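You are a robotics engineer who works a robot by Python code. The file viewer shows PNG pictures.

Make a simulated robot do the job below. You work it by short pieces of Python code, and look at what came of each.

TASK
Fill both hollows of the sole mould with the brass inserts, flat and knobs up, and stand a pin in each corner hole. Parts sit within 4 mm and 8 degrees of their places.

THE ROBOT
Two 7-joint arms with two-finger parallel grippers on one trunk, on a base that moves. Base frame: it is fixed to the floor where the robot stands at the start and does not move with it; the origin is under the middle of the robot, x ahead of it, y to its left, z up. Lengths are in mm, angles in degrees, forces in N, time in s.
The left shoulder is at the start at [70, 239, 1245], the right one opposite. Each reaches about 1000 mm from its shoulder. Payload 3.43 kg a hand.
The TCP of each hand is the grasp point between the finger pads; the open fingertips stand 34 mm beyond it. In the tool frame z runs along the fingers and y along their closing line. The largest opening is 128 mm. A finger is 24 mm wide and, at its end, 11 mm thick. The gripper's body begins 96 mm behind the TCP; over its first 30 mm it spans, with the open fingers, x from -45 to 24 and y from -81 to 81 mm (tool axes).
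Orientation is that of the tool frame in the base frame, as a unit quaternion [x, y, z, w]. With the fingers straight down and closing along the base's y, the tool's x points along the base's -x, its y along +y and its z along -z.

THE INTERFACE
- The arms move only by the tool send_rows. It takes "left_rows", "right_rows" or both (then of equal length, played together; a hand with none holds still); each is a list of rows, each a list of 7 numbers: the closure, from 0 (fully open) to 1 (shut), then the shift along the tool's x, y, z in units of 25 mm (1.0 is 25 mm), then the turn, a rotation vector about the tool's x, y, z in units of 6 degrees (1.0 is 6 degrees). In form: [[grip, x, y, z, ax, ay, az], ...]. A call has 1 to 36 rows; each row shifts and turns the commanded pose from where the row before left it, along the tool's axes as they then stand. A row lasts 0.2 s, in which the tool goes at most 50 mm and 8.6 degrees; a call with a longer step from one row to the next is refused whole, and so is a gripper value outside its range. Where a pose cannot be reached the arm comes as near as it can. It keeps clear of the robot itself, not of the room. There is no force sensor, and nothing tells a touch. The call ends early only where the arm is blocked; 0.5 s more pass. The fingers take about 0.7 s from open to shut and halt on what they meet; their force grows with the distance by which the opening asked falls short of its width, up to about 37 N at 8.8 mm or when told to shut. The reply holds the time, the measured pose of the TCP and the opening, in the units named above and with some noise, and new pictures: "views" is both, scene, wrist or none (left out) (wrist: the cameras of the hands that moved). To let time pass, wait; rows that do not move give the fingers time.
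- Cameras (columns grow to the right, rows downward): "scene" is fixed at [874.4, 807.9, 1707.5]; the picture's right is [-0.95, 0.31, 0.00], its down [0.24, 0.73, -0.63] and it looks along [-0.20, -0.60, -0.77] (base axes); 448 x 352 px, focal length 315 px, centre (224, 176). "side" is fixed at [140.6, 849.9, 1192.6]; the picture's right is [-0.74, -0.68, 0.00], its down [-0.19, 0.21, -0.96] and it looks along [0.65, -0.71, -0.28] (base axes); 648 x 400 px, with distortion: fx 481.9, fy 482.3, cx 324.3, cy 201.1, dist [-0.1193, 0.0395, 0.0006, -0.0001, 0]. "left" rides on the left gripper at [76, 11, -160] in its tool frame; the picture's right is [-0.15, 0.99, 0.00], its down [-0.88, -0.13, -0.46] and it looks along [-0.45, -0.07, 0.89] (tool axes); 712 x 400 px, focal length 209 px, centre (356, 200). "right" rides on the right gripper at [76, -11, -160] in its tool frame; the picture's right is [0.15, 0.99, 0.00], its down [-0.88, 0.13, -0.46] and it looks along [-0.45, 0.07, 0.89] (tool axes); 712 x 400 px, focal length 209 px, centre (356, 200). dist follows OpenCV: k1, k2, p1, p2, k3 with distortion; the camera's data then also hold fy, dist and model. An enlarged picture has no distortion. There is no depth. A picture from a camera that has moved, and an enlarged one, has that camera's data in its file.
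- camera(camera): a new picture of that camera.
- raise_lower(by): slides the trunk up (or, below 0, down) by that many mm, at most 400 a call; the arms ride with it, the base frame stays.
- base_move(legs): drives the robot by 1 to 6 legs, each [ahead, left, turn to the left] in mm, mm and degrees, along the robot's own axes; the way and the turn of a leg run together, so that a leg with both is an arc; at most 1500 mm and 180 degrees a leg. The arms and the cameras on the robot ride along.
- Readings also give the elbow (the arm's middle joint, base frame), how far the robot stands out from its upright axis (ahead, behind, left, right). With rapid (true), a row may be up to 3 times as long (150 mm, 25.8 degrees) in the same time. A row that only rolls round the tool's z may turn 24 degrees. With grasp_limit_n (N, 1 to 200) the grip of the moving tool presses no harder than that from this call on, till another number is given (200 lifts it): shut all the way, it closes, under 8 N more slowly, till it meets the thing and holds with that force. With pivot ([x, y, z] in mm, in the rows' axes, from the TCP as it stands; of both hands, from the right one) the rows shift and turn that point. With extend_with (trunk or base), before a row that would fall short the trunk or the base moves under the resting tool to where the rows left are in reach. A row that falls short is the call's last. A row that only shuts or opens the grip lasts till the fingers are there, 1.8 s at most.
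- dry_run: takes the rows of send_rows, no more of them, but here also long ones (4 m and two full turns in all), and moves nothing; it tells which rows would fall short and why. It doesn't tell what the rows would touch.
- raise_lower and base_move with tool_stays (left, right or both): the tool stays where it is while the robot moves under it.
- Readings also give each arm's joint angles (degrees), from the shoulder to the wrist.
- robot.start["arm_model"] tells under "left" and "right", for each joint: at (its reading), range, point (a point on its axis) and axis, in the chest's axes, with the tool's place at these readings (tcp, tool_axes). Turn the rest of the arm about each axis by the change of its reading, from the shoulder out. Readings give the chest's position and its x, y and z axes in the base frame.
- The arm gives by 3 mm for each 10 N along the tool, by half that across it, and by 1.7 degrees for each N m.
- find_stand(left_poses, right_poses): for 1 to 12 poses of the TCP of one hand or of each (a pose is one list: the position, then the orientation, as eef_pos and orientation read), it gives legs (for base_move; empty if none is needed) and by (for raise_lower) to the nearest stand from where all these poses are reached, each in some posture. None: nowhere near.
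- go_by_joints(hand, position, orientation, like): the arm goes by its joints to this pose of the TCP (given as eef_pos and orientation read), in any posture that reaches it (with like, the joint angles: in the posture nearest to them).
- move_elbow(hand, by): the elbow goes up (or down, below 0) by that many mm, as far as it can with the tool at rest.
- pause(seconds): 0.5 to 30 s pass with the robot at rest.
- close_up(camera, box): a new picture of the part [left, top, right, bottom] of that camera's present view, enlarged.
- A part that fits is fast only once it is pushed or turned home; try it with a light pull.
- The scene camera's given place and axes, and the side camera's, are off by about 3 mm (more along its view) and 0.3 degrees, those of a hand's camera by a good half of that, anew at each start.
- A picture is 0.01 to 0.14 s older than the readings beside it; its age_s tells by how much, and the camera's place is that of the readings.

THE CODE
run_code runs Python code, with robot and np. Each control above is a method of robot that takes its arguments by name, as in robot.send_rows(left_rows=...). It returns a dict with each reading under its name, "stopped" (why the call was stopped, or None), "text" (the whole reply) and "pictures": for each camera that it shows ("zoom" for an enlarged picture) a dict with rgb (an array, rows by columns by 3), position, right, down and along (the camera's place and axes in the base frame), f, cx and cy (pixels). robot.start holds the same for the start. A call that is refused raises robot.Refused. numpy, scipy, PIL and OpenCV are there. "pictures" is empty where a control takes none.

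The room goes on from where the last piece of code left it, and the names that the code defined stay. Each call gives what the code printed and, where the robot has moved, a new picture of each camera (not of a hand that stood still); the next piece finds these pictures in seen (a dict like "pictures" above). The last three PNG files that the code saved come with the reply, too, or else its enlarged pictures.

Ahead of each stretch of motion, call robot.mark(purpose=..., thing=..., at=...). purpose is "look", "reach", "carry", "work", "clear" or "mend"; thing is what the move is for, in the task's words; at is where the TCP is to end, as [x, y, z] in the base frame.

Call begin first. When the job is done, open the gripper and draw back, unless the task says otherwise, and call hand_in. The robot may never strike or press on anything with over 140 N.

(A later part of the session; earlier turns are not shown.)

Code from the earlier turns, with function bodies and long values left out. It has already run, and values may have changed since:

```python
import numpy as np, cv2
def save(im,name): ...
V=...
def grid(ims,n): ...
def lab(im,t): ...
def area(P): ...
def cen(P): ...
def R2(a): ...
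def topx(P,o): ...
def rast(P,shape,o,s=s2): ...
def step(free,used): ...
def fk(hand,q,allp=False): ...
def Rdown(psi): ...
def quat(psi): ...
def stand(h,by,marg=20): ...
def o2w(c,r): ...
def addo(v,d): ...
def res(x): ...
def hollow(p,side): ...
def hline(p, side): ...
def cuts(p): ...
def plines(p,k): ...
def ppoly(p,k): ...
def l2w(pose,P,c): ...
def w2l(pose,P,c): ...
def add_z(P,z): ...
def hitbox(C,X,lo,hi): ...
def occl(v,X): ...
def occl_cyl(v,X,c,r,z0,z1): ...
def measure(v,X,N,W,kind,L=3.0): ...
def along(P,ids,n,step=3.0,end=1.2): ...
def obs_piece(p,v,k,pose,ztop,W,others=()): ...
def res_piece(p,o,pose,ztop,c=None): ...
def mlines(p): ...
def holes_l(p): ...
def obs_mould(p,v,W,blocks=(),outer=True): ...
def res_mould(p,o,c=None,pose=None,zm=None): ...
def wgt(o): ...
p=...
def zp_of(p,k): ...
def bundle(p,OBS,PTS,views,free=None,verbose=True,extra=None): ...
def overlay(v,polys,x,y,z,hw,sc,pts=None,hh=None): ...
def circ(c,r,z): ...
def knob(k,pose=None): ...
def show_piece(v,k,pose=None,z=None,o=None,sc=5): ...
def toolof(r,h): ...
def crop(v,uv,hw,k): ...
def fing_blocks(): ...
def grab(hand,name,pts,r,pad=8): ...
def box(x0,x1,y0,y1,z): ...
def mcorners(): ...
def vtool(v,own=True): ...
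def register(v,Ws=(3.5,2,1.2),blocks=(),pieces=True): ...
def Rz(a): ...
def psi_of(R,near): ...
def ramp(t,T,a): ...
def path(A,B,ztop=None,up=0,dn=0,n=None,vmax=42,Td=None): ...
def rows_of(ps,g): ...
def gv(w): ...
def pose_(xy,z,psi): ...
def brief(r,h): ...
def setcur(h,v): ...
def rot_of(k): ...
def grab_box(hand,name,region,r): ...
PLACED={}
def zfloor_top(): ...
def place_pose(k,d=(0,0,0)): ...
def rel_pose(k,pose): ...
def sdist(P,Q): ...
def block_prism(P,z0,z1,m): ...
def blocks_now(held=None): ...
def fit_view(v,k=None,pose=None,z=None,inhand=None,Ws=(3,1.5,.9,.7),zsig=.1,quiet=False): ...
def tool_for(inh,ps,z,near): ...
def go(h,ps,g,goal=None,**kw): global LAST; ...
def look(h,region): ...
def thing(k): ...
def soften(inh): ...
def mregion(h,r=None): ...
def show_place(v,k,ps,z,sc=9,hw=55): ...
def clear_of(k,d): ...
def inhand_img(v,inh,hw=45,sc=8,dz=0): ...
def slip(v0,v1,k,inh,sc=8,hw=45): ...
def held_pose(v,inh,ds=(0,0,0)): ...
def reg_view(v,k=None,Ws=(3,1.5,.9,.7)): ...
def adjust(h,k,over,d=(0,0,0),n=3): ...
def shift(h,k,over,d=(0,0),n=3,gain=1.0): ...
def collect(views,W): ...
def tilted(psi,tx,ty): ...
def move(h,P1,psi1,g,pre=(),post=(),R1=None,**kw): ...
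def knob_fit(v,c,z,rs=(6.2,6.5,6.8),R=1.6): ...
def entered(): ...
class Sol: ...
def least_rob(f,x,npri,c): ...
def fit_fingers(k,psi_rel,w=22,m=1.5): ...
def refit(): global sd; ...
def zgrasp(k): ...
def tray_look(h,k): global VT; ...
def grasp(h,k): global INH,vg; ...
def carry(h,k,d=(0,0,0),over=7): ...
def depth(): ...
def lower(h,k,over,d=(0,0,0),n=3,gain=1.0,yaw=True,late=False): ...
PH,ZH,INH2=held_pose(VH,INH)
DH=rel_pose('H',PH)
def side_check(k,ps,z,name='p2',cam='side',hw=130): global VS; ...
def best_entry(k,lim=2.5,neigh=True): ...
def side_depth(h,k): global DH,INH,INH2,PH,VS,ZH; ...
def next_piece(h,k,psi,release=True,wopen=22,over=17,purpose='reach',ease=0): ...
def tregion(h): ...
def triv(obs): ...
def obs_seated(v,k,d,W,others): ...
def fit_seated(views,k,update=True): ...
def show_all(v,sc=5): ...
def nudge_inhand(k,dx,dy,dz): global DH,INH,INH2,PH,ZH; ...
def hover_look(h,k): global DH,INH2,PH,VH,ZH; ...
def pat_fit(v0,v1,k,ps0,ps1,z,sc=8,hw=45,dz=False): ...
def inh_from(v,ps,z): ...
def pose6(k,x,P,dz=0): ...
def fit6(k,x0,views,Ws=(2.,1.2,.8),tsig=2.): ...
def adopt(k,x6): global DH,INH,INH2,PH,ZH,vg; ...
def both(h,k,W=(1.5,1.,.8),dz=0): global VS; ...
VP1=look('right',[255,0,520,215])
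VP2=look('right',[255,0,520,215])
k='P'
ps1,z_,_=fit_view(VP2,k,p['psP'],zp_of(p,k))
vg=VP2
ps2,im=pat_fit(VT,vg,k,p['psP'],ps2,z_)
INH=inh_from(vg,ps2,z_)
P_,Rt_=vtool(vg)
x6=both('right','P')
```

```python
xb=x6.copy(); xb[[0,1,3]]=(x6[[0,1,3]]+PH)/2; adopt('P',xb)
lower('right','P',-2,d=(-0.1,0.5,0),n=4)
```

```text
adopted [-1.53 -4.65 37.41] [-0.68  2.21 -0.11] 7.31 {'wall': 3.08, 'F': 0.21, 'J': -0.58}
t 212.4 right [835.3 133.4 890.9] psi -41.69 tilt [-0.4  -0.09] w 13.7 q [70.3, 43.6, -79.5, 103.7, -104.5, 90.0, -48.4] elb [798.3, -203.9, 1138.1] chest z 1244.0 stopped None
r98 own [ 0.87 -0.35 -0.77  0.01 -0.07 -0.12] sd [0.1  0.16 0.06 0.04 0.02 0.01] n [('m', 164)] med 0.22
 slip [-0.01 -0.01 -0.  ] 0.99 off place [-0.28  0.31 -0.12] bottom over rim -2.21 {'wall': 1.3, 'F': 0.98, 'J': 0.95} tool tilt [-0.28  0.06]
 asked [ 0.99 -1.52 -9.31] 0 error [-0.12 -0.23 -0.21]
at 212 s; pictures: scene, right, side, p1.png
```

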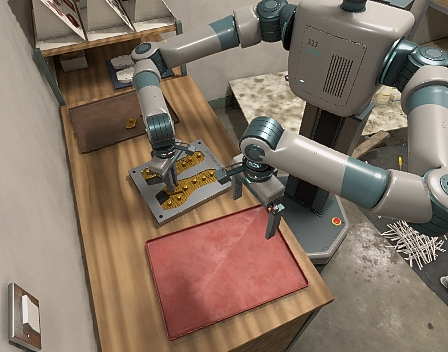

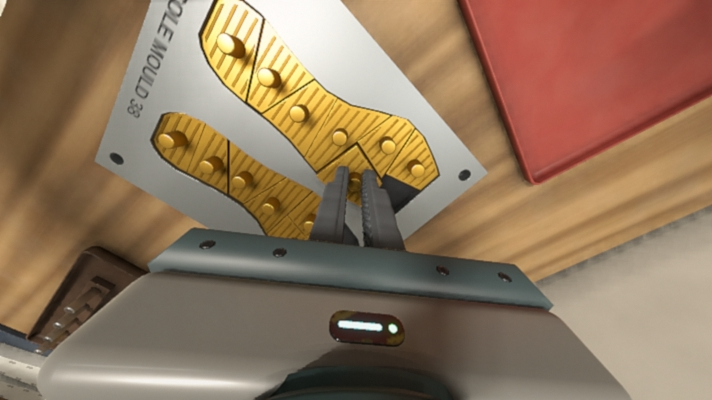

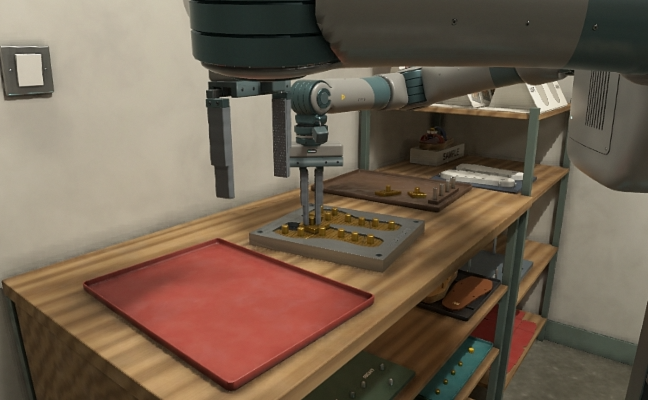

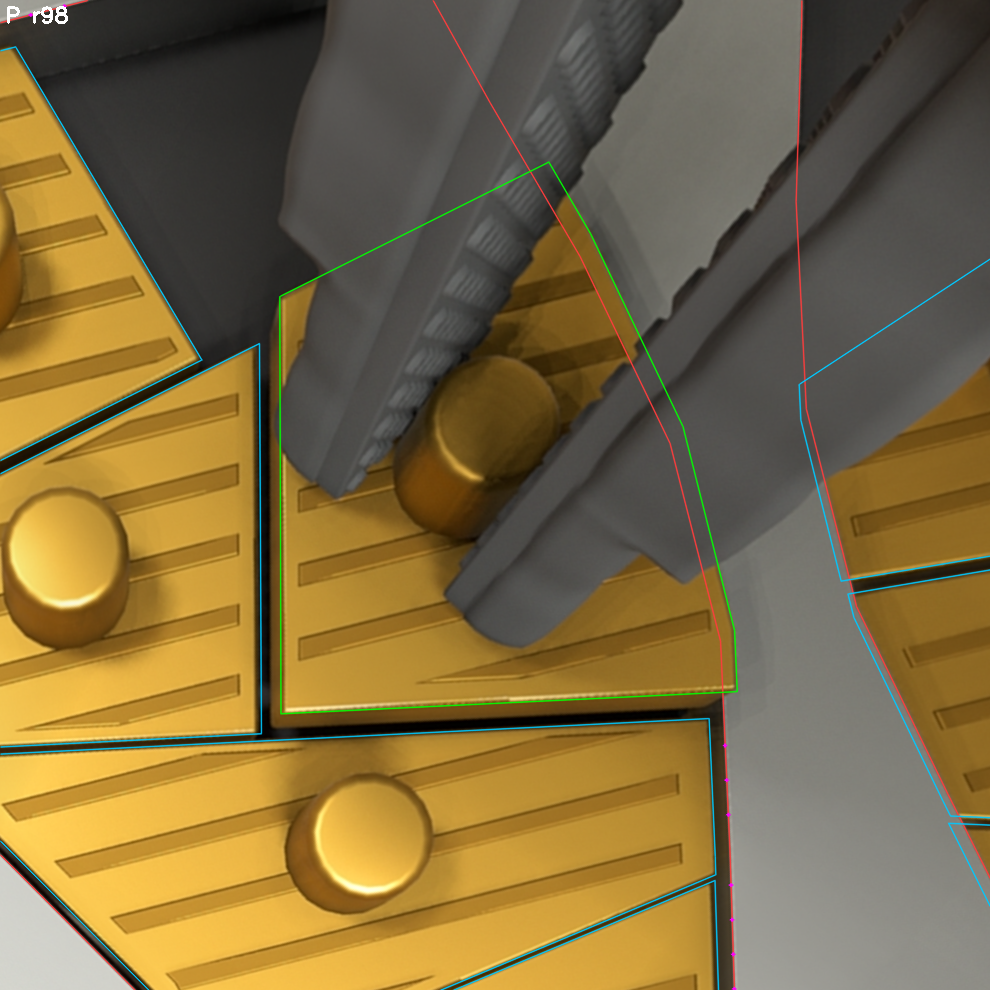

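```python
lower('right','P',-14.1,d=(-0.8,0.0,0),n=5,late=True)
```

```text
t 213.6 right [834.2 134.  880. ] psi -41.69 tilt [-0.4  -0.09] w 13.7 q [69.3, 43.5, -79.9, 103.3, -105.4, 89.1, -48.6] elb [799.7, -209.0, 1132.8] chest z 1244.1 stopped None
r99 own [ 1.31  0.4  -0.42  0.01  0.    0.01] sd [0.1  0.16 0.06 0.04 0.02 0.01] n [('m', 154)] med 0.24
 slip [-0.01 -0.01  0.01] 0.97 off place [-1.12 -0.43 -0.14] bottom over rim -13.51 {'wall': 0.41, 'F': 0.29, 'J': 1.86} tool tilt [-0.32  0.02]
 asked [ -0.43  -0.43 -11.89] 0 error [-0.18 -0.48  0.59]
at 214 s; pictures: scene, right, side, p1.png
```

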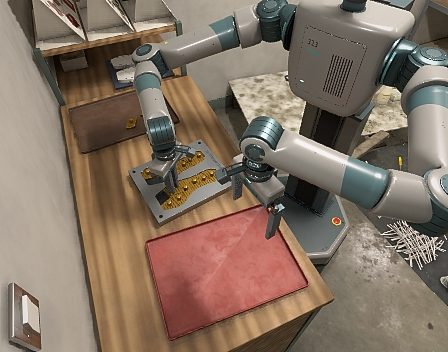

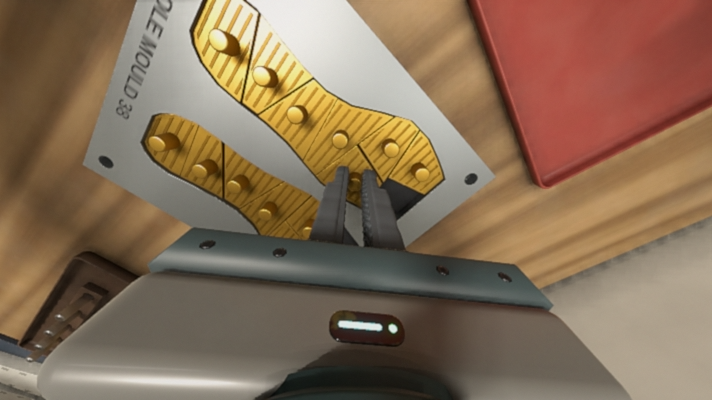

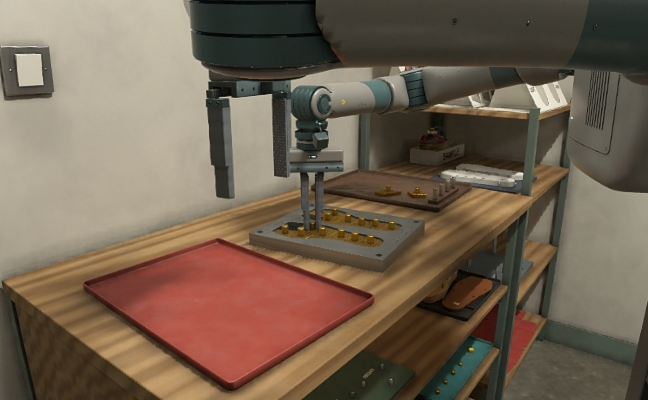

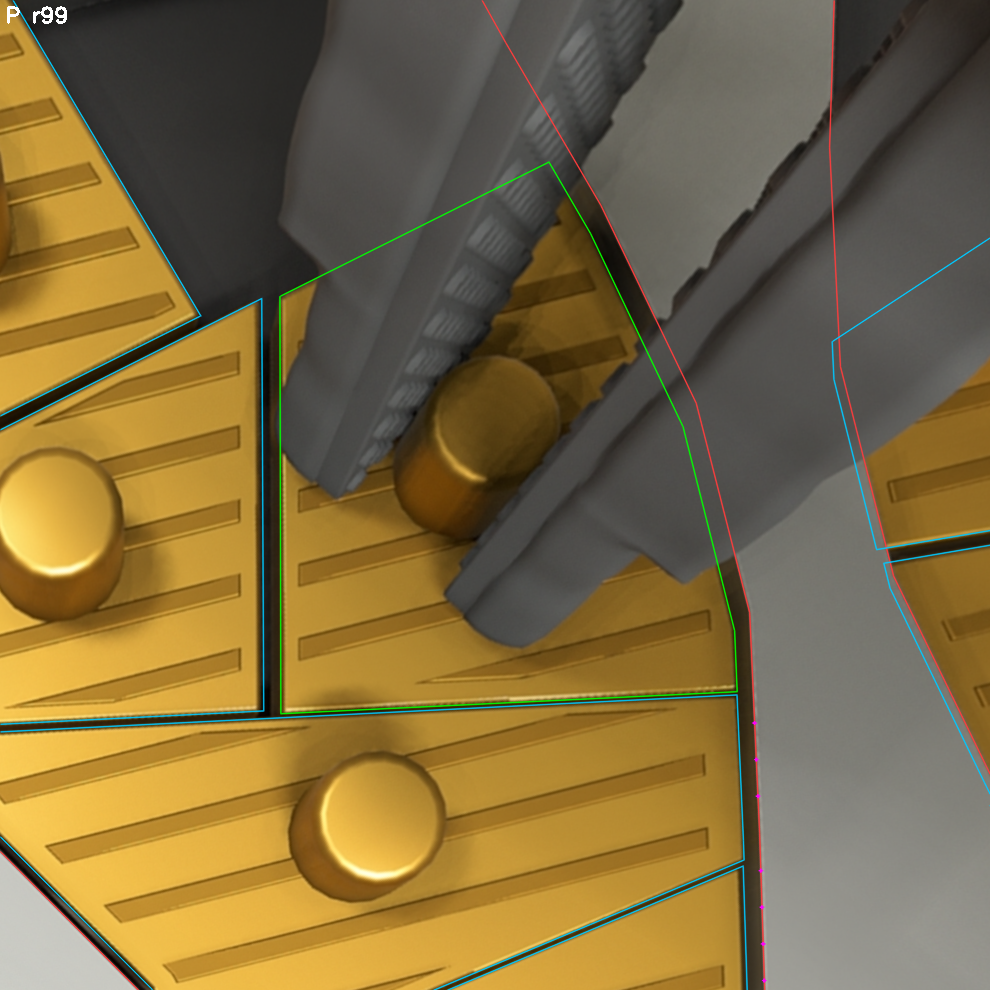

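```python
PLACED['P']=DH.copy(); V[VH.name]=VH
P_,Rt_=vtool(VH)
for w in (14,19,22):
    for sg in (1,-1):
        Q=np.array([[x,sg*y,34] for x in(-12,12) for y in (w/2,w/2+11)]); X=P_+Q@Rt_.T
        print(w,sg,np.round(sdist(hollow(p,0),w2l(p['mp'],X[:,:2],0)),1),round(X[:,2].min()-p['zm'][0],2))
print(best_entry('M',2.5),best_entry('L',2.5))
```

```text
14 1 [17.7 21.7 39.9 44.1] -0.18
14 -1 [12.4  6.6 32.6 26.2] -0.1
19 1 [18.7 22.5 40.9 45.1] -0.19
19 -1 [11.3  5.2 31.2 24.4] -0.09
22 1 [19.3 22.9 41.4 45.7] -0.19
22 -1 [10.5  4.3 30.4 23.4] -0.08
entry M (np.float64(1.0250000000000001), np.float64(-0.25), np.float64(0.0), {'wall': 1.09, 'I': 1.04, 'J': 1.08, 'P': 1.91})
entry L (np.float64(1.02), np.float64(0.0), np.float64(0.0), {'wall': 1.02, 'A': 1.08, 'O': 1.52})
[-0.25  0.    0.  ] [0. 0. 0.]
at 214 s; pictures: none, as the robot has not moved
```

```python
next_piece('right','M',-53); tray_look('right','M'); save(show_piece(VT,'M',sc=7),'p1')
```

```text
t 214.2 right [834.2 134.1 878.2] psi -41.69 tilt [-0.4  -0.09] w 21.6 q [69.3, 43.4, -79.9, 103.1, -105.4, 89.1, -48.7] elb [795.3, -203.6, 1134.5] chest z 1244.0 stopped None
t 218.2 right [ 849.3 -316.1  888.2] psi -52.87 tilt [-0.26 -0.  ] w 29.8 q [56.7, 96.4, -79.8, 108.2, -93.9, 67.2, -83.2] elb [600.1, -506.9, 1259.0] chest z 1244.7 stopped None
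r100 own [ 0.16 -0.75 -0.39 -0.03 -0.16 -0.11] sd [0.41 0.43 0.25 0.1  0.09 0.04] n [('M', 26), ('L', 41)] med 0.45
 tool [ 849.1  -315.46  886.82] knob off [-0.37 -0.55] psi -52.78 cmd -53 tilt [-0.11  0.08]
at 218 s; pictures: scene, right, side, p1.png
```

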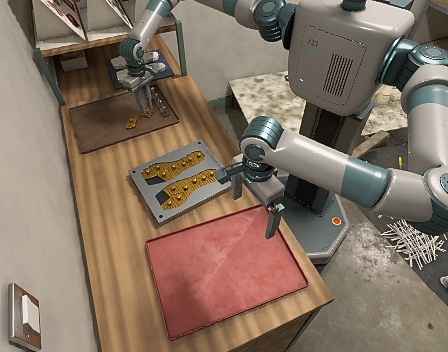

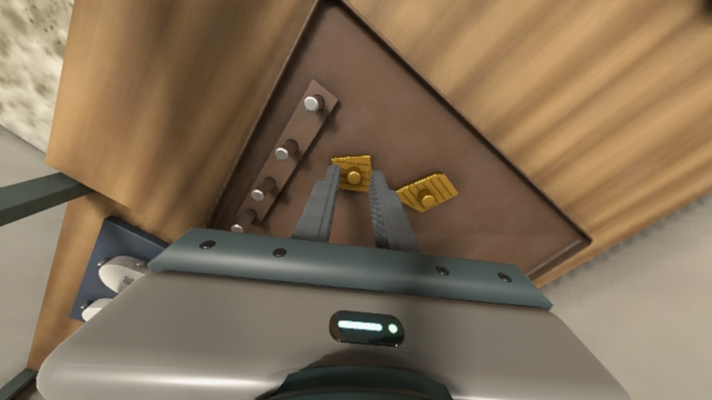

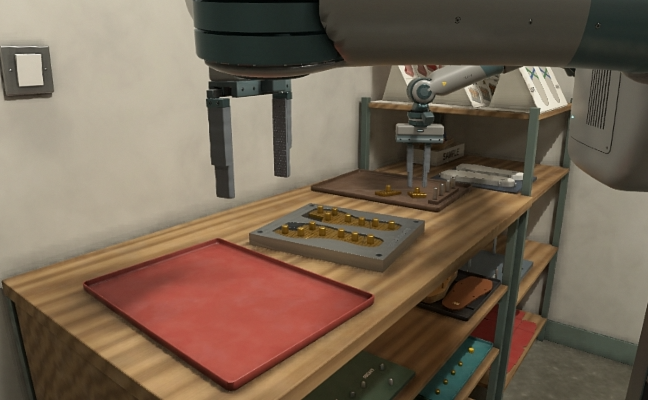

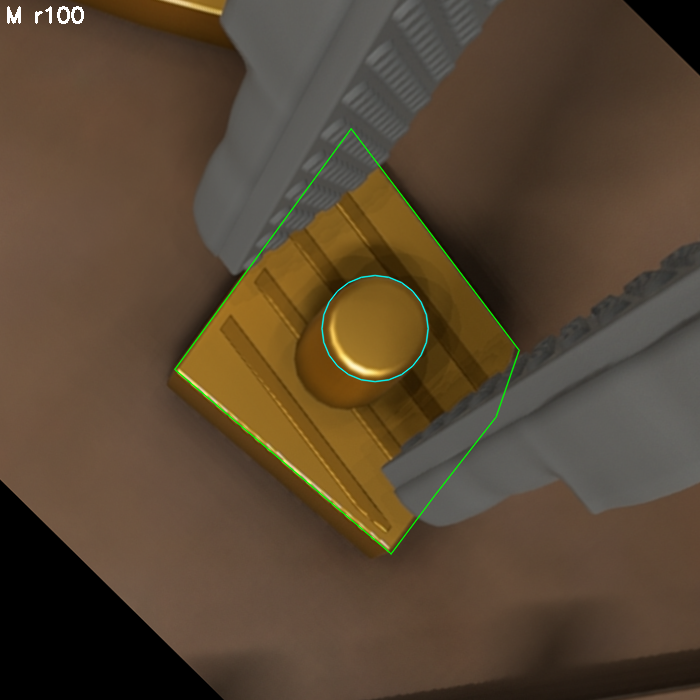

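```python
VP3=look('right',[220,70,470,245]); fit_view(VP3); V[VP3.name]=VP3
k='M'; grasp('right',k)
ps1=held_pose(vg,INH)[0]; ps2,im=pat_fit(VT,vg,k,p['ps'+k],ps1,zp_of(p,k)); print(ps1-p['ps'+k],ps2-p['ps'+k]); save(im,'p1')
i2=inh_from(vg,ps2,zp_of(p,k)); P_,Rt_=vtool(vg); print(np.round(i2[0],2),'knob in tool',Rt_.T@(add_z(knob(k,ps2),zp_of(p,k)+10)-P_))
save(np.hstack([show_piece(vg,k,ps1,zp_of(p,k),None,sc=7),show_piece(vg,k,ps2,zp_of(p,k),None,sc=7)]),'p2')
```

```text
r101 own [ 0.21 -0.74 -0.34 -0.04 -0.15 -0.12] sd [0.41 0.43 0.24 0.1  0.09 0.04] n [('M', 26), ('L', 41)] med 0.38
knob fit 0.75 0.4 -0.6 6.5
t 219.6 right [ 849.5 -317.4  873.8] psi -52.87 tilt [-0.36 -0.21] w 13.4 q [55.6, 95.7, -80.8, 107.3, -94.5, 65.3, -83.3] elb [604.9, -502.1, 1257.0] chest z 1244.7 stopped None
r102 own [ 0.51  0.53 -0.31  0.04 -0.04 -0.13] sd [0.41 0.42 0.29 0.1  0.1  0.07] n [('L', 47)] med 0.33
 piece M shift [-0.02  0.31 -0.02 -0.01] sd [0.14 0.14 0.27 0.1 ] z 832.15 [(10, 2, -0.05), (11, 1, -0.12), (28, 12, 0.0), (29, 3, -0.06)]
 in hand [-0.68  0.99 39.96] [ 0.05  0.19 -0.22]
 pattern [ 0.1  -0.32 -0.05] 0.94 24790
[-0.02369746  0.30971913 -0.01638092] [-0.21977386  0.03617208 -0.06553985]
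[-0.78  0.67 39.95] knob in tool [ 0.04840123  0.08181659 29.95269447]
at 220 s; pictures: scene, right, side, p2.png
```

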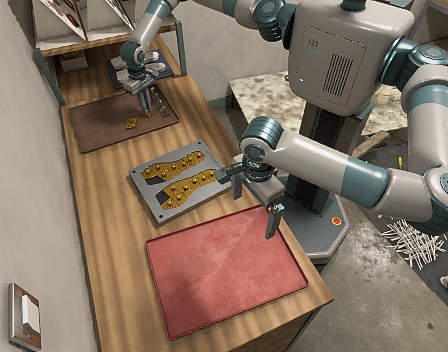

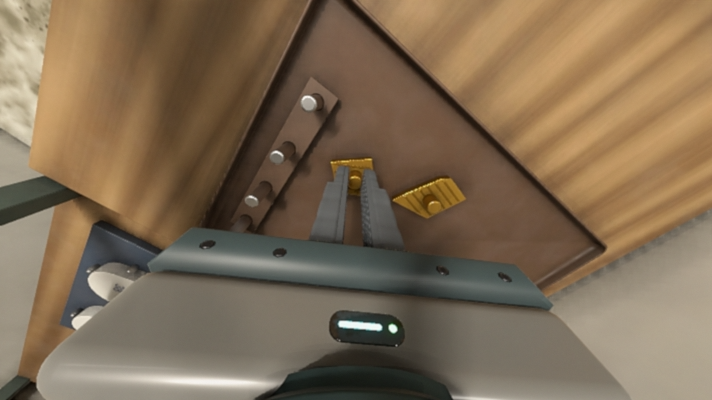

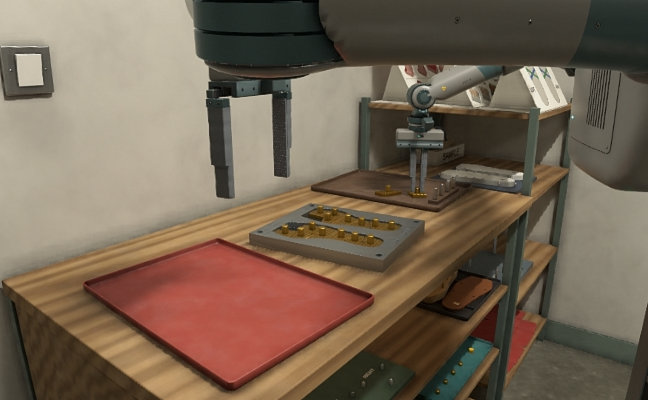

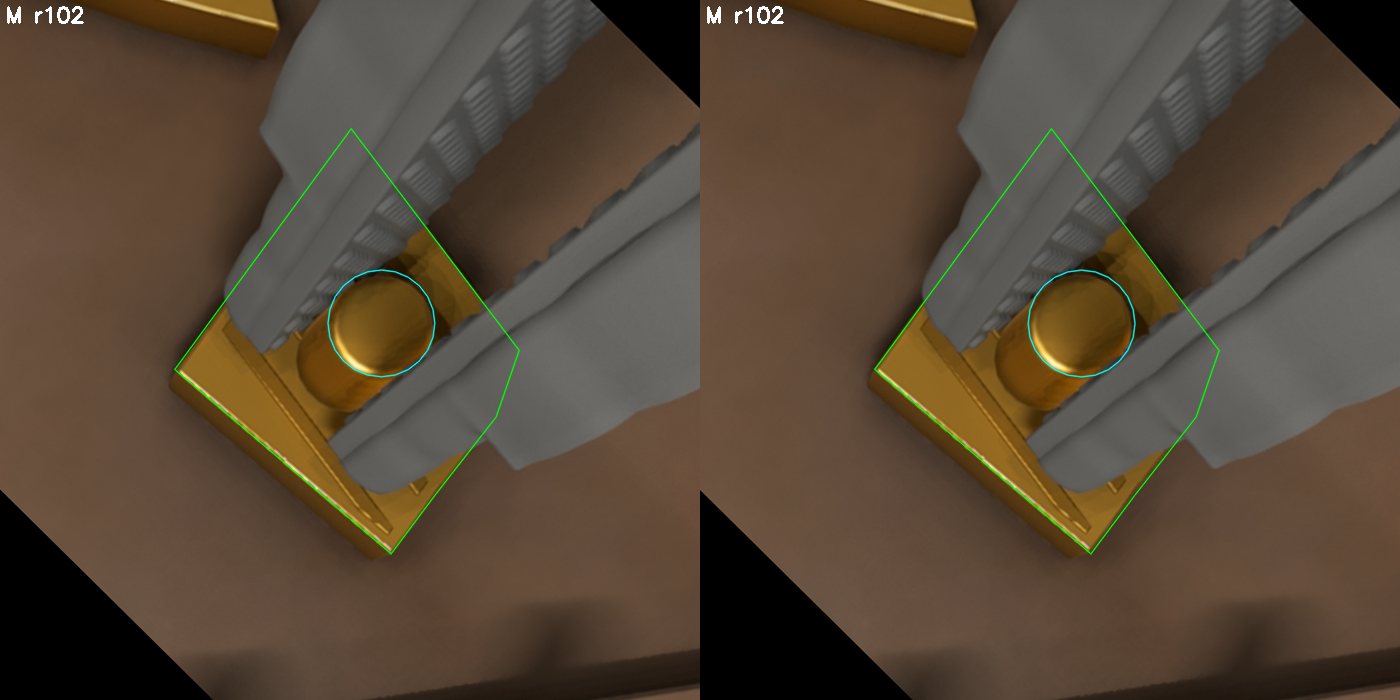

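```python
INH=inh_from(vg,(ps1+ps2)/2,zp_of(p,'M'))
carry('right','M',d=np.array([0.2,-0.5,0.])); hover_look('right','M'); x6=both('right','M')
```

```text
t 223.6 right [874.5 151.  902.7] psi 14.25 tilt [-0.13  0.1 ] w 13.4 q [72.9, 41.1, -79.7, 95.2, -103.0, 89.7, -110.1] elb [803.7, -186.6, 1145.7] chest z 1244.0 stopped None
r103 own [-0.14 -0.41  0.47 -0.   -0.05 -0.01] sd [0.14 0.16 0.07 0.04 0.03 0.02] n [('m', 163)] med 0.22
 slip [-0.    0.09 -0.02] 0.74 off place [-1.18 -1.28 -0.03] bottom over rim 6.62 {'wall': 0.08, 'I': 2.02, 'J': -0.1, 'P': 0.73} tool tilt [-0.14  0.24]
 fit6 [8.7563e+02 1.5249e+02 8.6215e+02 1.4560e+01 7.9000e-01 1.0300e+00] sd [0.07 0.06 0.08 0.24 0.25 0.29] n [47, 55] med 0.25
 rel [-0.95 -1.12  0.28] dz -0.64
at 224 s; pictures: scene, right, side, p1.png, p2.png
```

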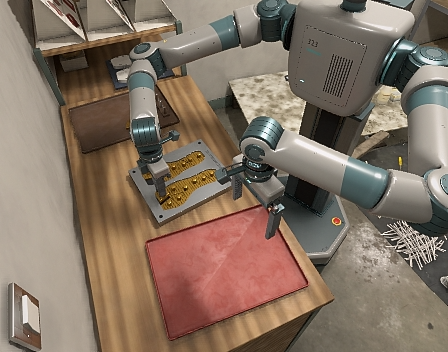

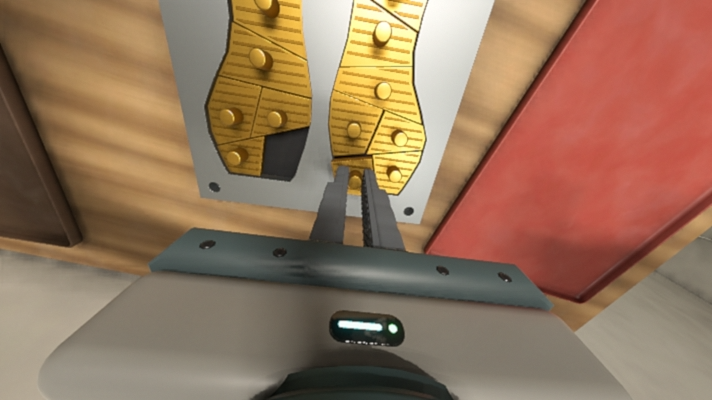

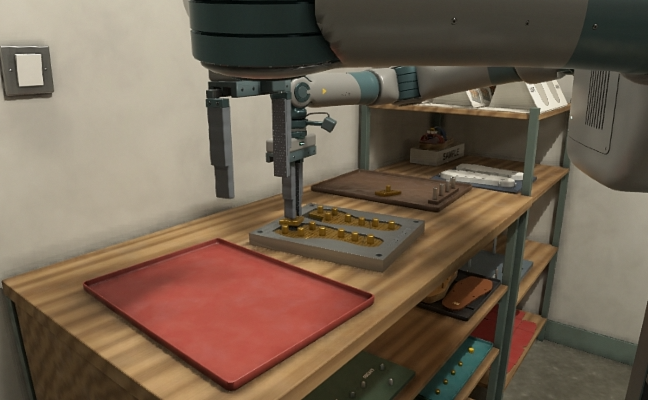

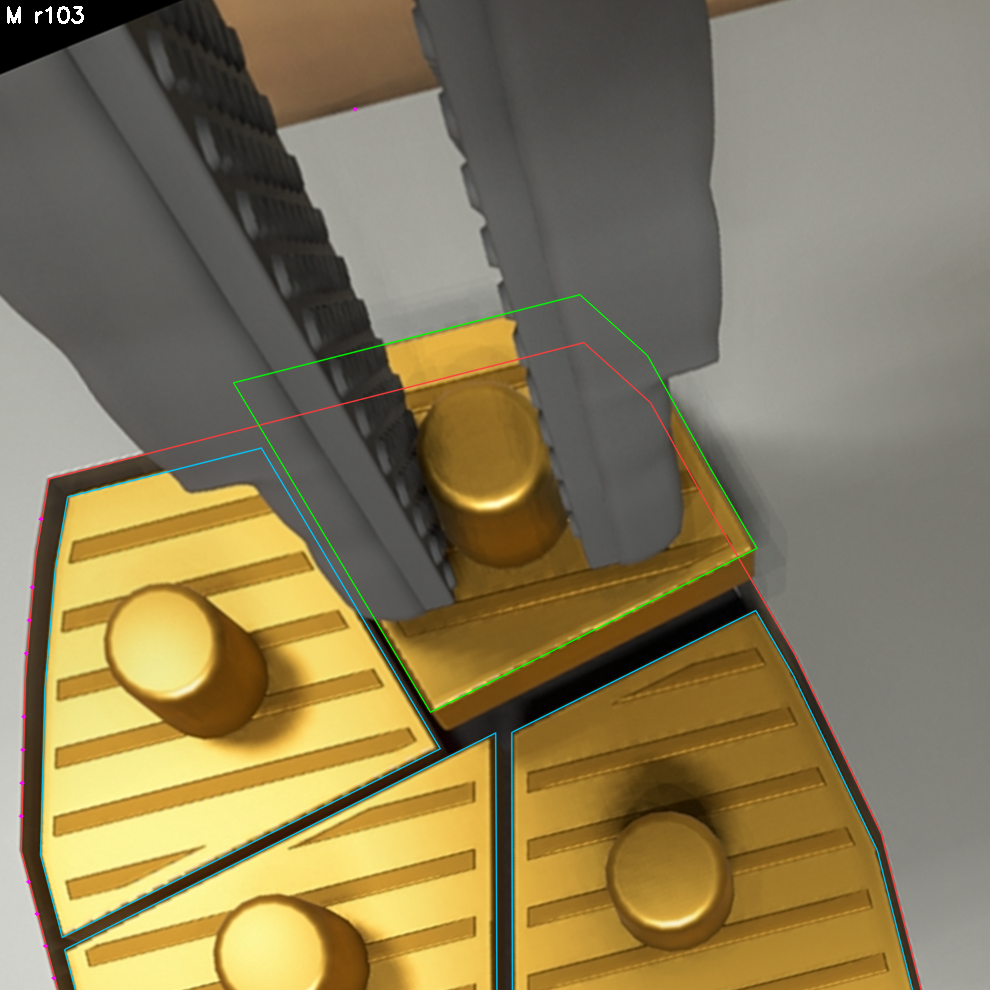

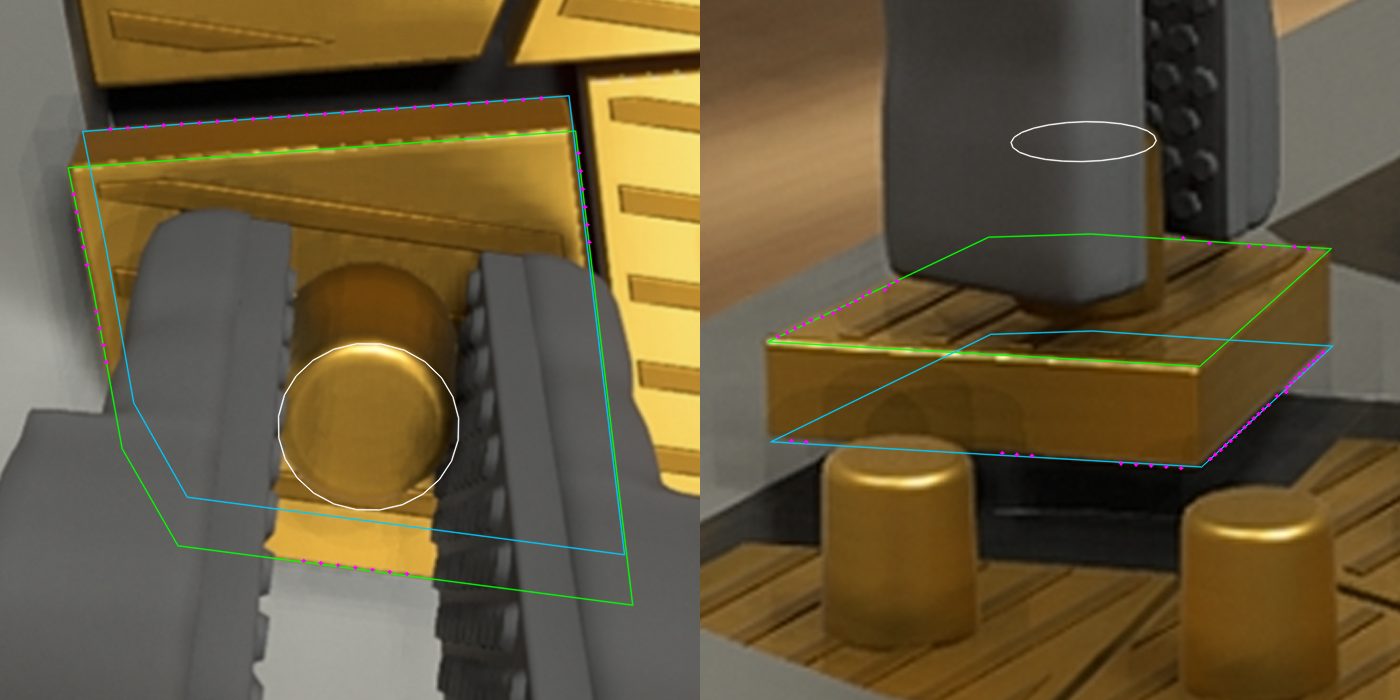

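```python
xb=x6.copy(); xb[[0,1,3]]=.65*x6[[0,1,3]]+.35*PH; xb[2]=x6[2]+.15; adopt('M',xb)
lower('right','M',-1.8,d=(-0.55,0.25,0),n=4)
```

```text
adopted [-0.87  0.94 40.44] [-1.03 -1.18  0.17] 6.12 {'wall': 0.12, 'I': 1.87, 'J': 0.01, 'P': 0.86}
t 224.6 right [875.  151.4 896. ] psi 14.25 tilt [-0.13  0.1 ] w 13.4 q [72.4, 40.8, -79.9, 94.7, -103.4, 89.2, -110.3] elb [801.5, -182.6, 1147.8] chest z 1244.0 stopped None
r104 own [-0.77  0.8   0.7  -0.03 -0.14 -0.03] sd [0.13 0.15 0.07 0.04 0.03 0.01] n [('m', 162)] med 0.21
 slip [ 0.01  0.02 -0.01] 0.97 off place [-0.43 -0.7   0.13] bottom over rim -0.35 {'wall': 0.42, 'I': 1.61, 'J': 0.71, 'P': 1.56} tool tilt [-0.14  0.21]
 asked [ 0.11  1.5  -7.92] 0 error [ 0.35 -0.87  1.45]
at 225 s; pictures: scene, right, side, p1.png
```

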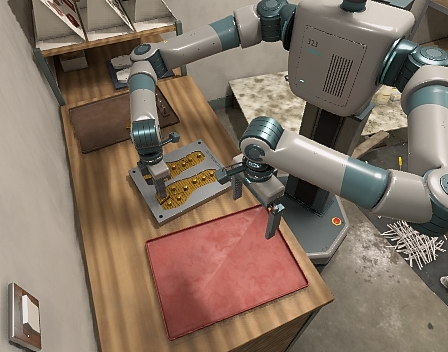

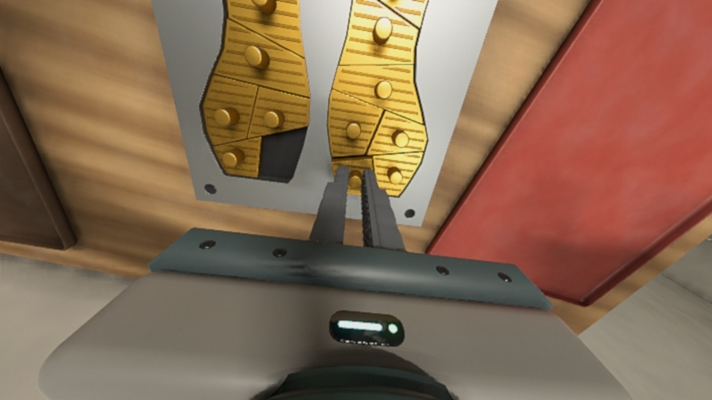

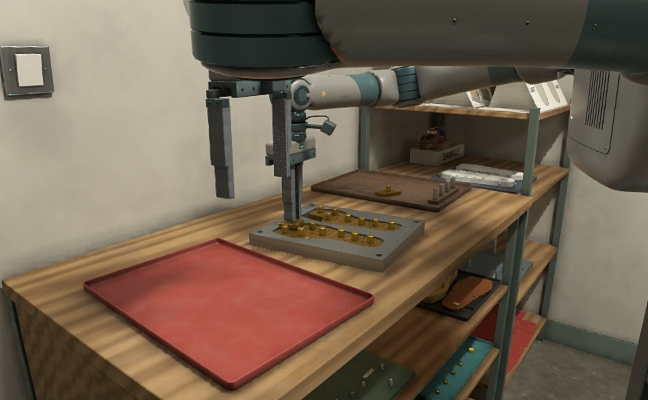

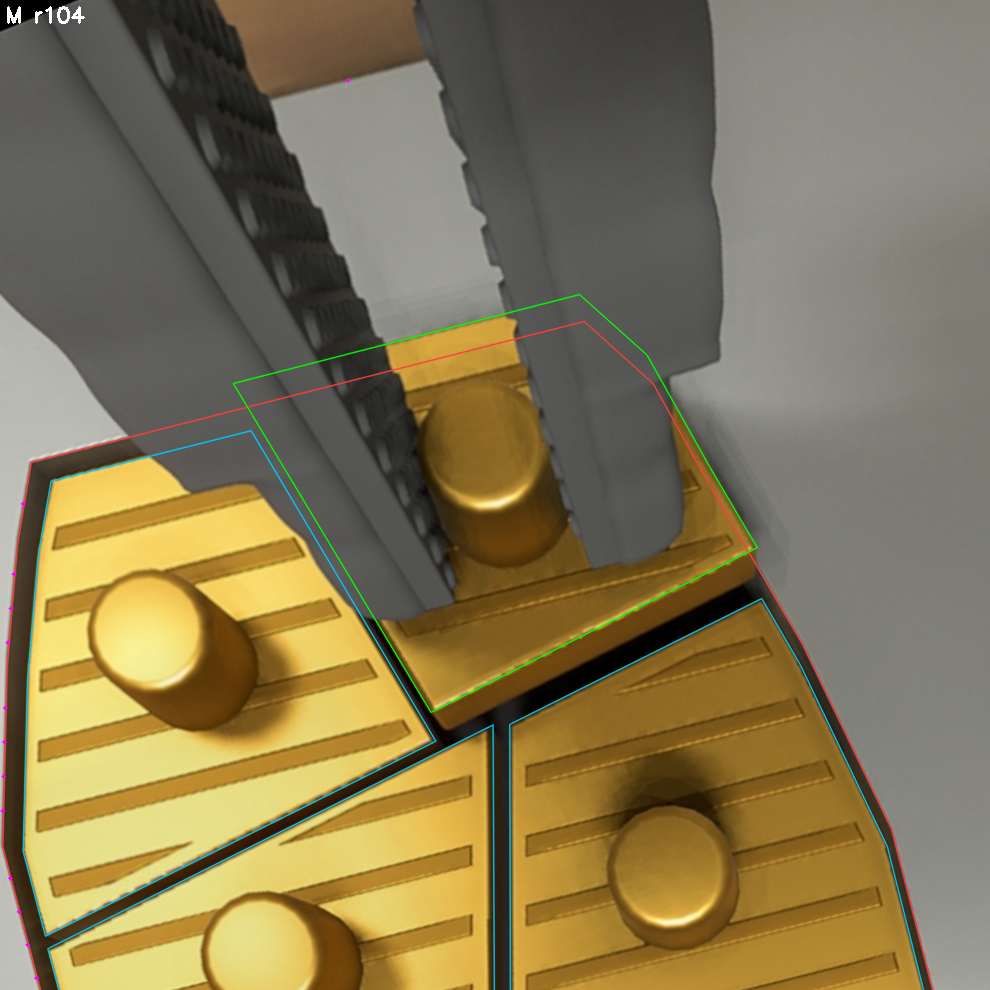

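```python
lower('right','M',-1.3,d=(-0.45,0.0,0),n=2,yaw=False)
```

```text
t 225.6 right [875.5 154.  894.6] psi 14.25 tilt [-0.13  0.1 ] w 13.4 q [72.3, 40.6, -80.0, 94.5, -103.5, 89.1, -110.2] elb [805.0, -180.9, 1143.0] chest z 1244.0 stopped None
r105 own [-0.52  0.1  -0.72  0.08 -0.07 -0.01] sd [0.13 0.15 0.07 0.03 0.03 0.02] n [('m', 160)] med 0.23
 slip [ 0.    0.03 -0.02] 0.95 off place [-0.25  1.04  0.12] bottom over rim -2.3 {'wall': 1.24, 'I': -0.01, 'J': 1.26, 'P': 2.11} tool tilt [-0.14  0.21]
 asked [-0.19  0.68 -0.95] 0 error [-0.06  1.06 -1.  ]
at 226 s; pictures: scene, side, p1.png
```

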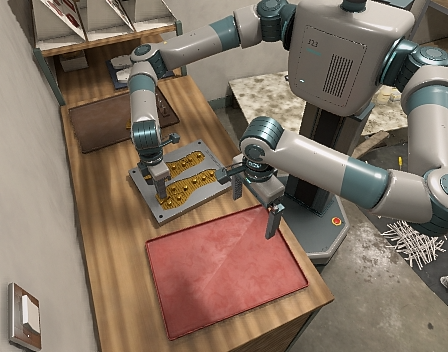

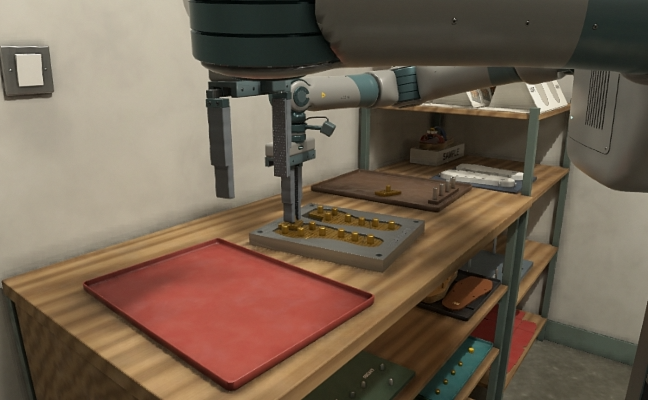

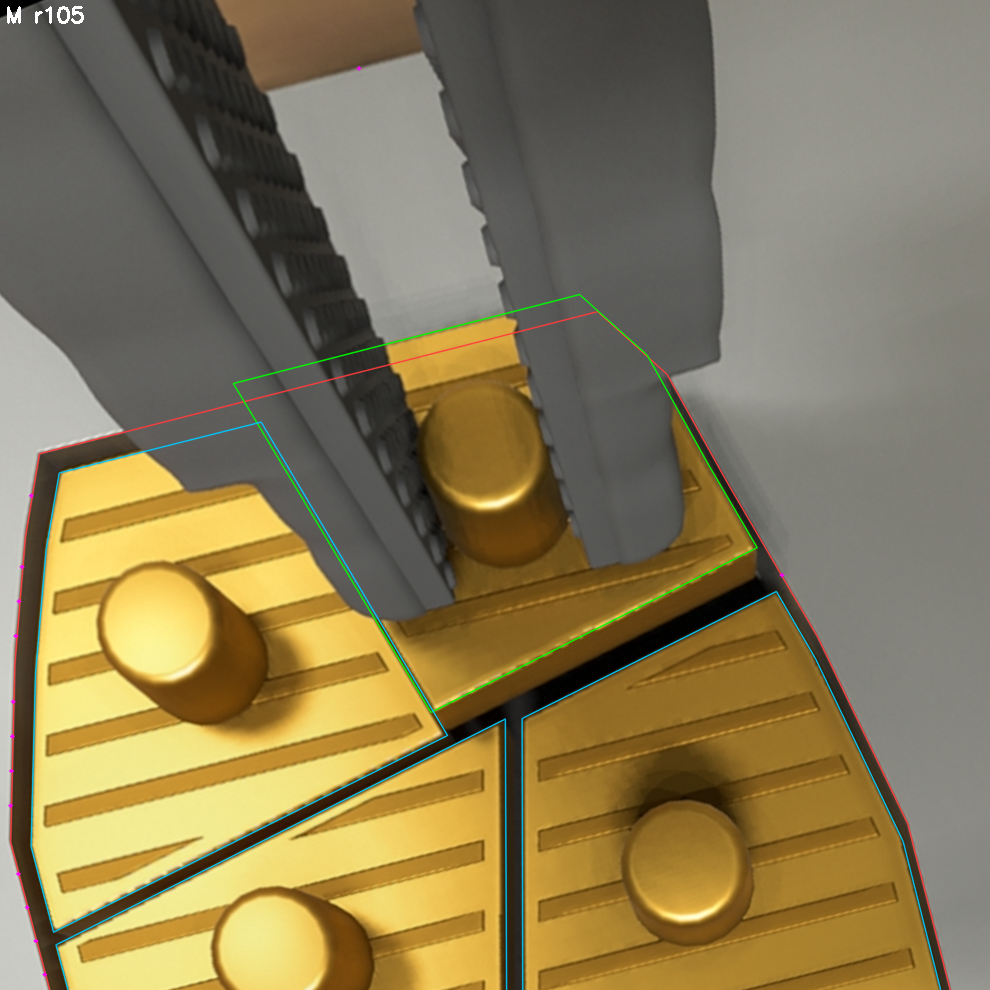

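```python
lower('right','M',-6.0,d=(-0.05,-0.35,0),n=4,yaw=False)
```

```text
t 226.5 right [876.8 152.3 891.4] psi 14.25 tilt [-0.13  0.1 ] w 13.4 q [72.0, 40.6, -80.1, 94.1, -103.7, 88.8, -110.6] elb [803.1, -182.2, 1142.3] chest z 1244.0 stopped None
r106 own [ 0.2   0.7   0.09  0.01 -0.08  0.04] sd [0.13 0.14 0.07 0.03 0.03 0.01] n [('m', 163)] med 0.22
 slip [ 0.    0.04 -0.05] 0.95 off place [ 0.58 -0.43  0.13] bottom over rim -5.95 {'wall': 0.33, 'I': 1.64, 'J': 1.76, 'P': 2.61} tool tilt [-0.14  0.2 ]
 asked [ 0.54 -1.3  -3.7 ] 0 error [0.63 0.08 0.05]
at 227 s; pictures: scene, right, side, p1.png
```

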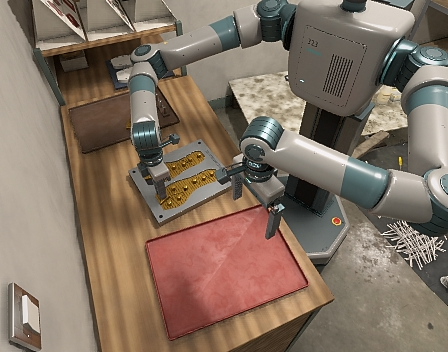

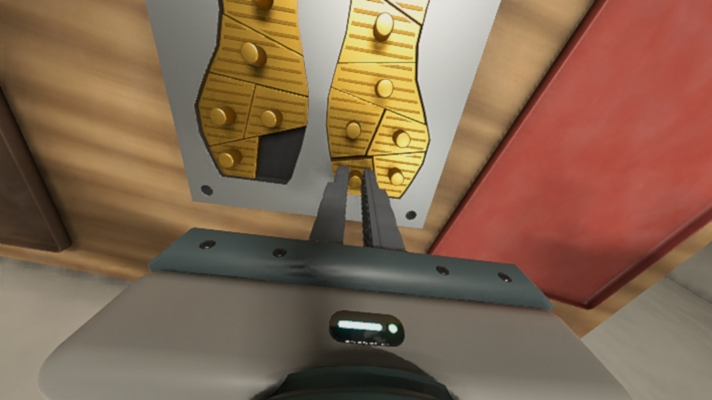

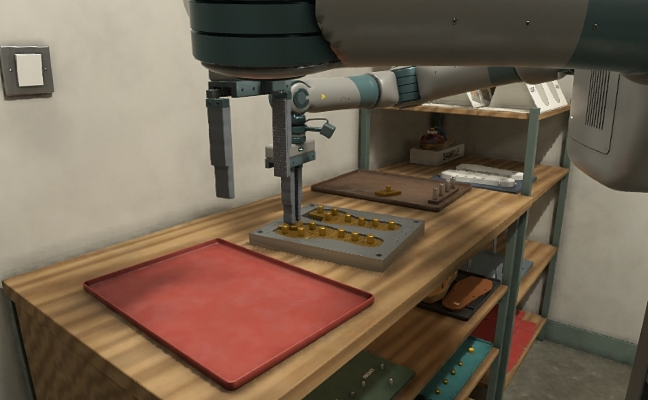

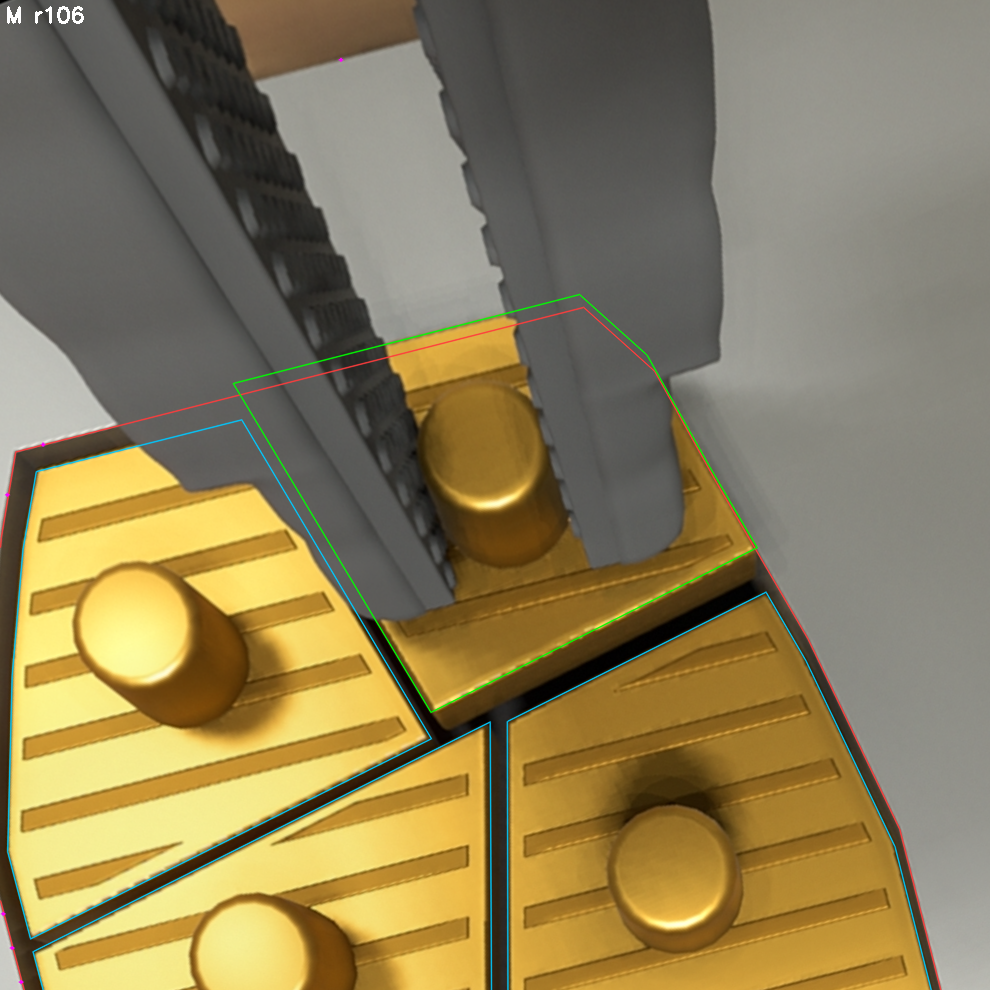

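```python
lower('right','M',-13.8,d=(-0.25,0.0,0),n=3,yaw=False)
```

```text
t 227.4 right [875.2 152.8 884.1] psi 14.25 tilt [-0.13  0.1 ] w 13.4 q [71.5, 40.5, -80.3, 93.9, -104.2, 88.1, -110.6] elb [801.7, -182.1, 1140.7] chest z 1244.0 stopped None
r107 own [-0.49  1.35  0.43  0.11  0.04 -0.06] sd [0.12 0.14 0.06 0.03 0.03 0.01] n [('m', 163)] med 0.29
 slip [ 0.01  0.06 -0.04] 0.91 off place [-0.05  0.2   0.12] bottom over rim -13.25 {'wall': 1.04, 'I': 0.85, 'J': 1.28, 'P': 2.12} tool tilt [-0.14  0.23]
 asked [-0.92  0.21 -7.85] 0 error [0.15 0.22 0.55]
at 227 s; pictures: scene, right, side, p1.png
```

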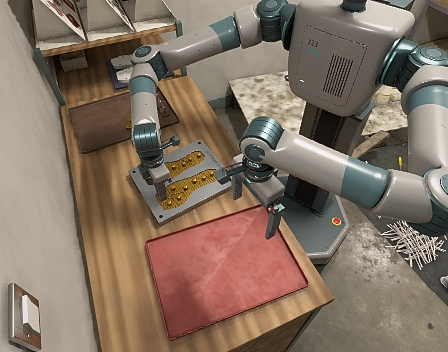

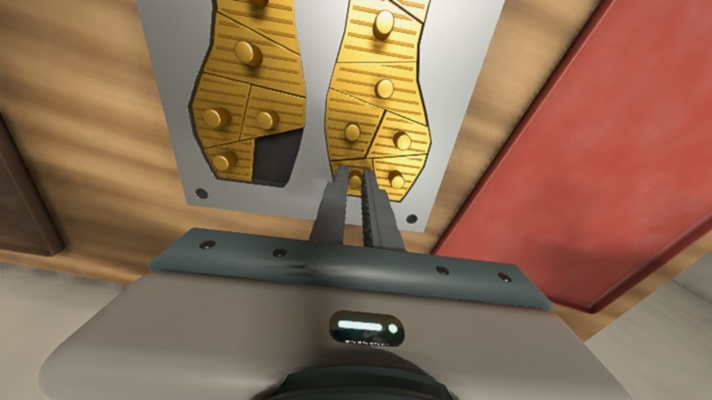

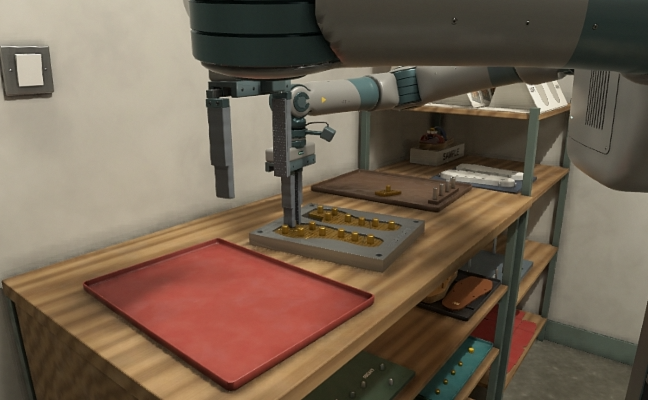

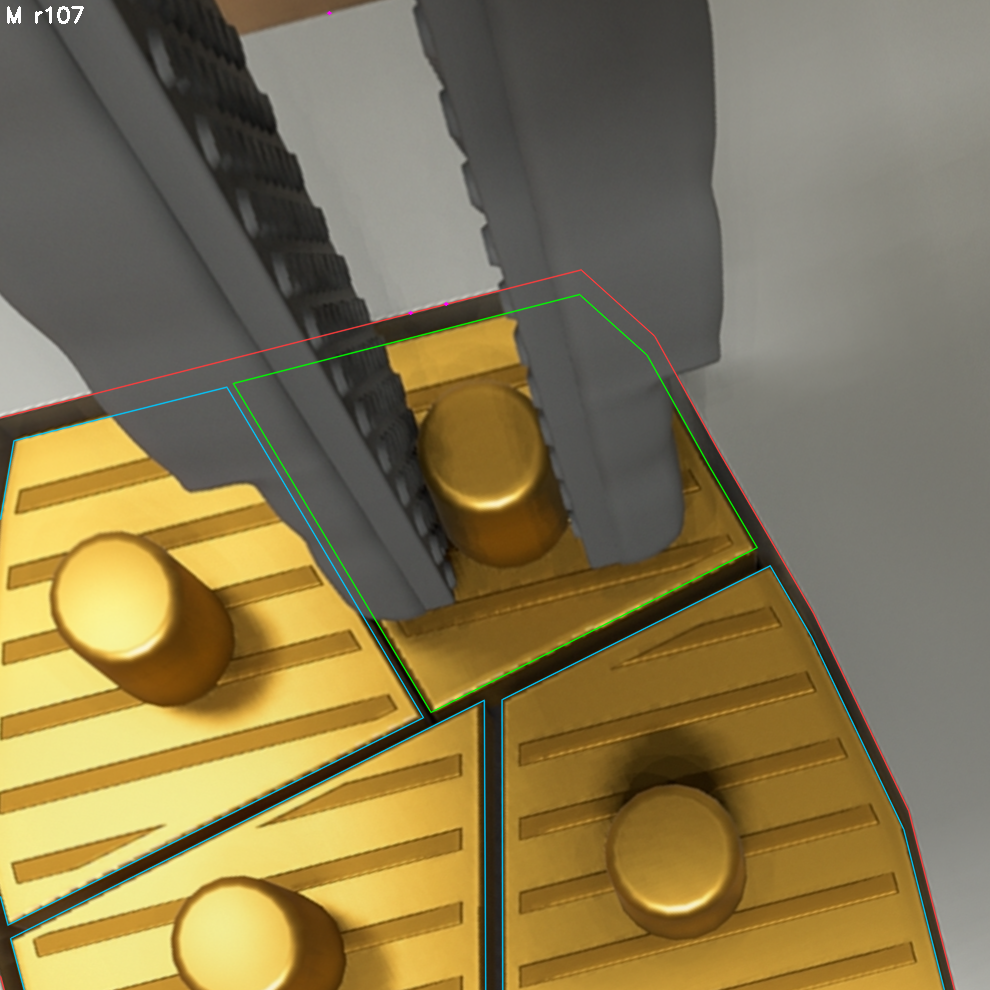

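```python
PLACED['M']=DH.copy(); V[VH.name]=VH
next_piece('right','L',-20); tray_look('right','L'); save(show_piece(VT,'L',sc=7),'p1')
```

```text
t 228.1 right [875.3 153.3 883.9] psi 14.25 tilt [-0.13  0.1 ] w 22.4 q [71.5, 40.4, -80.3, 93.8, -104.2, 88.2, -110.7] elb [801.7, -182.1, 1140.7] chest z 1244.0 stopped None
t 232.0 right [ 923.7 -276.6  890.1] psi -20.04 tilt [-0.27 -0.19] w 29.5 q [60.9, 85.7, -76.9, 96.2, -94.0, 74.6, -118.2] elb [659.5, -467.1, 1222.2] chest z 1246.3 stopped None
r108 own [ 1.2   0.06  0.61 -0.   -0.1   0.04] sd [0.43 0.43 0.34 0.1  0.1  0.09] n [('L', 30)] med 0.22
 tool [ 923.57 -275.88  889.03] knob off [-0.35 -0.67] psi -19.94 cmd -20 tilt [-0.29 -0.14]
at 232 s; pictures: scene, right, side, p1.png
```

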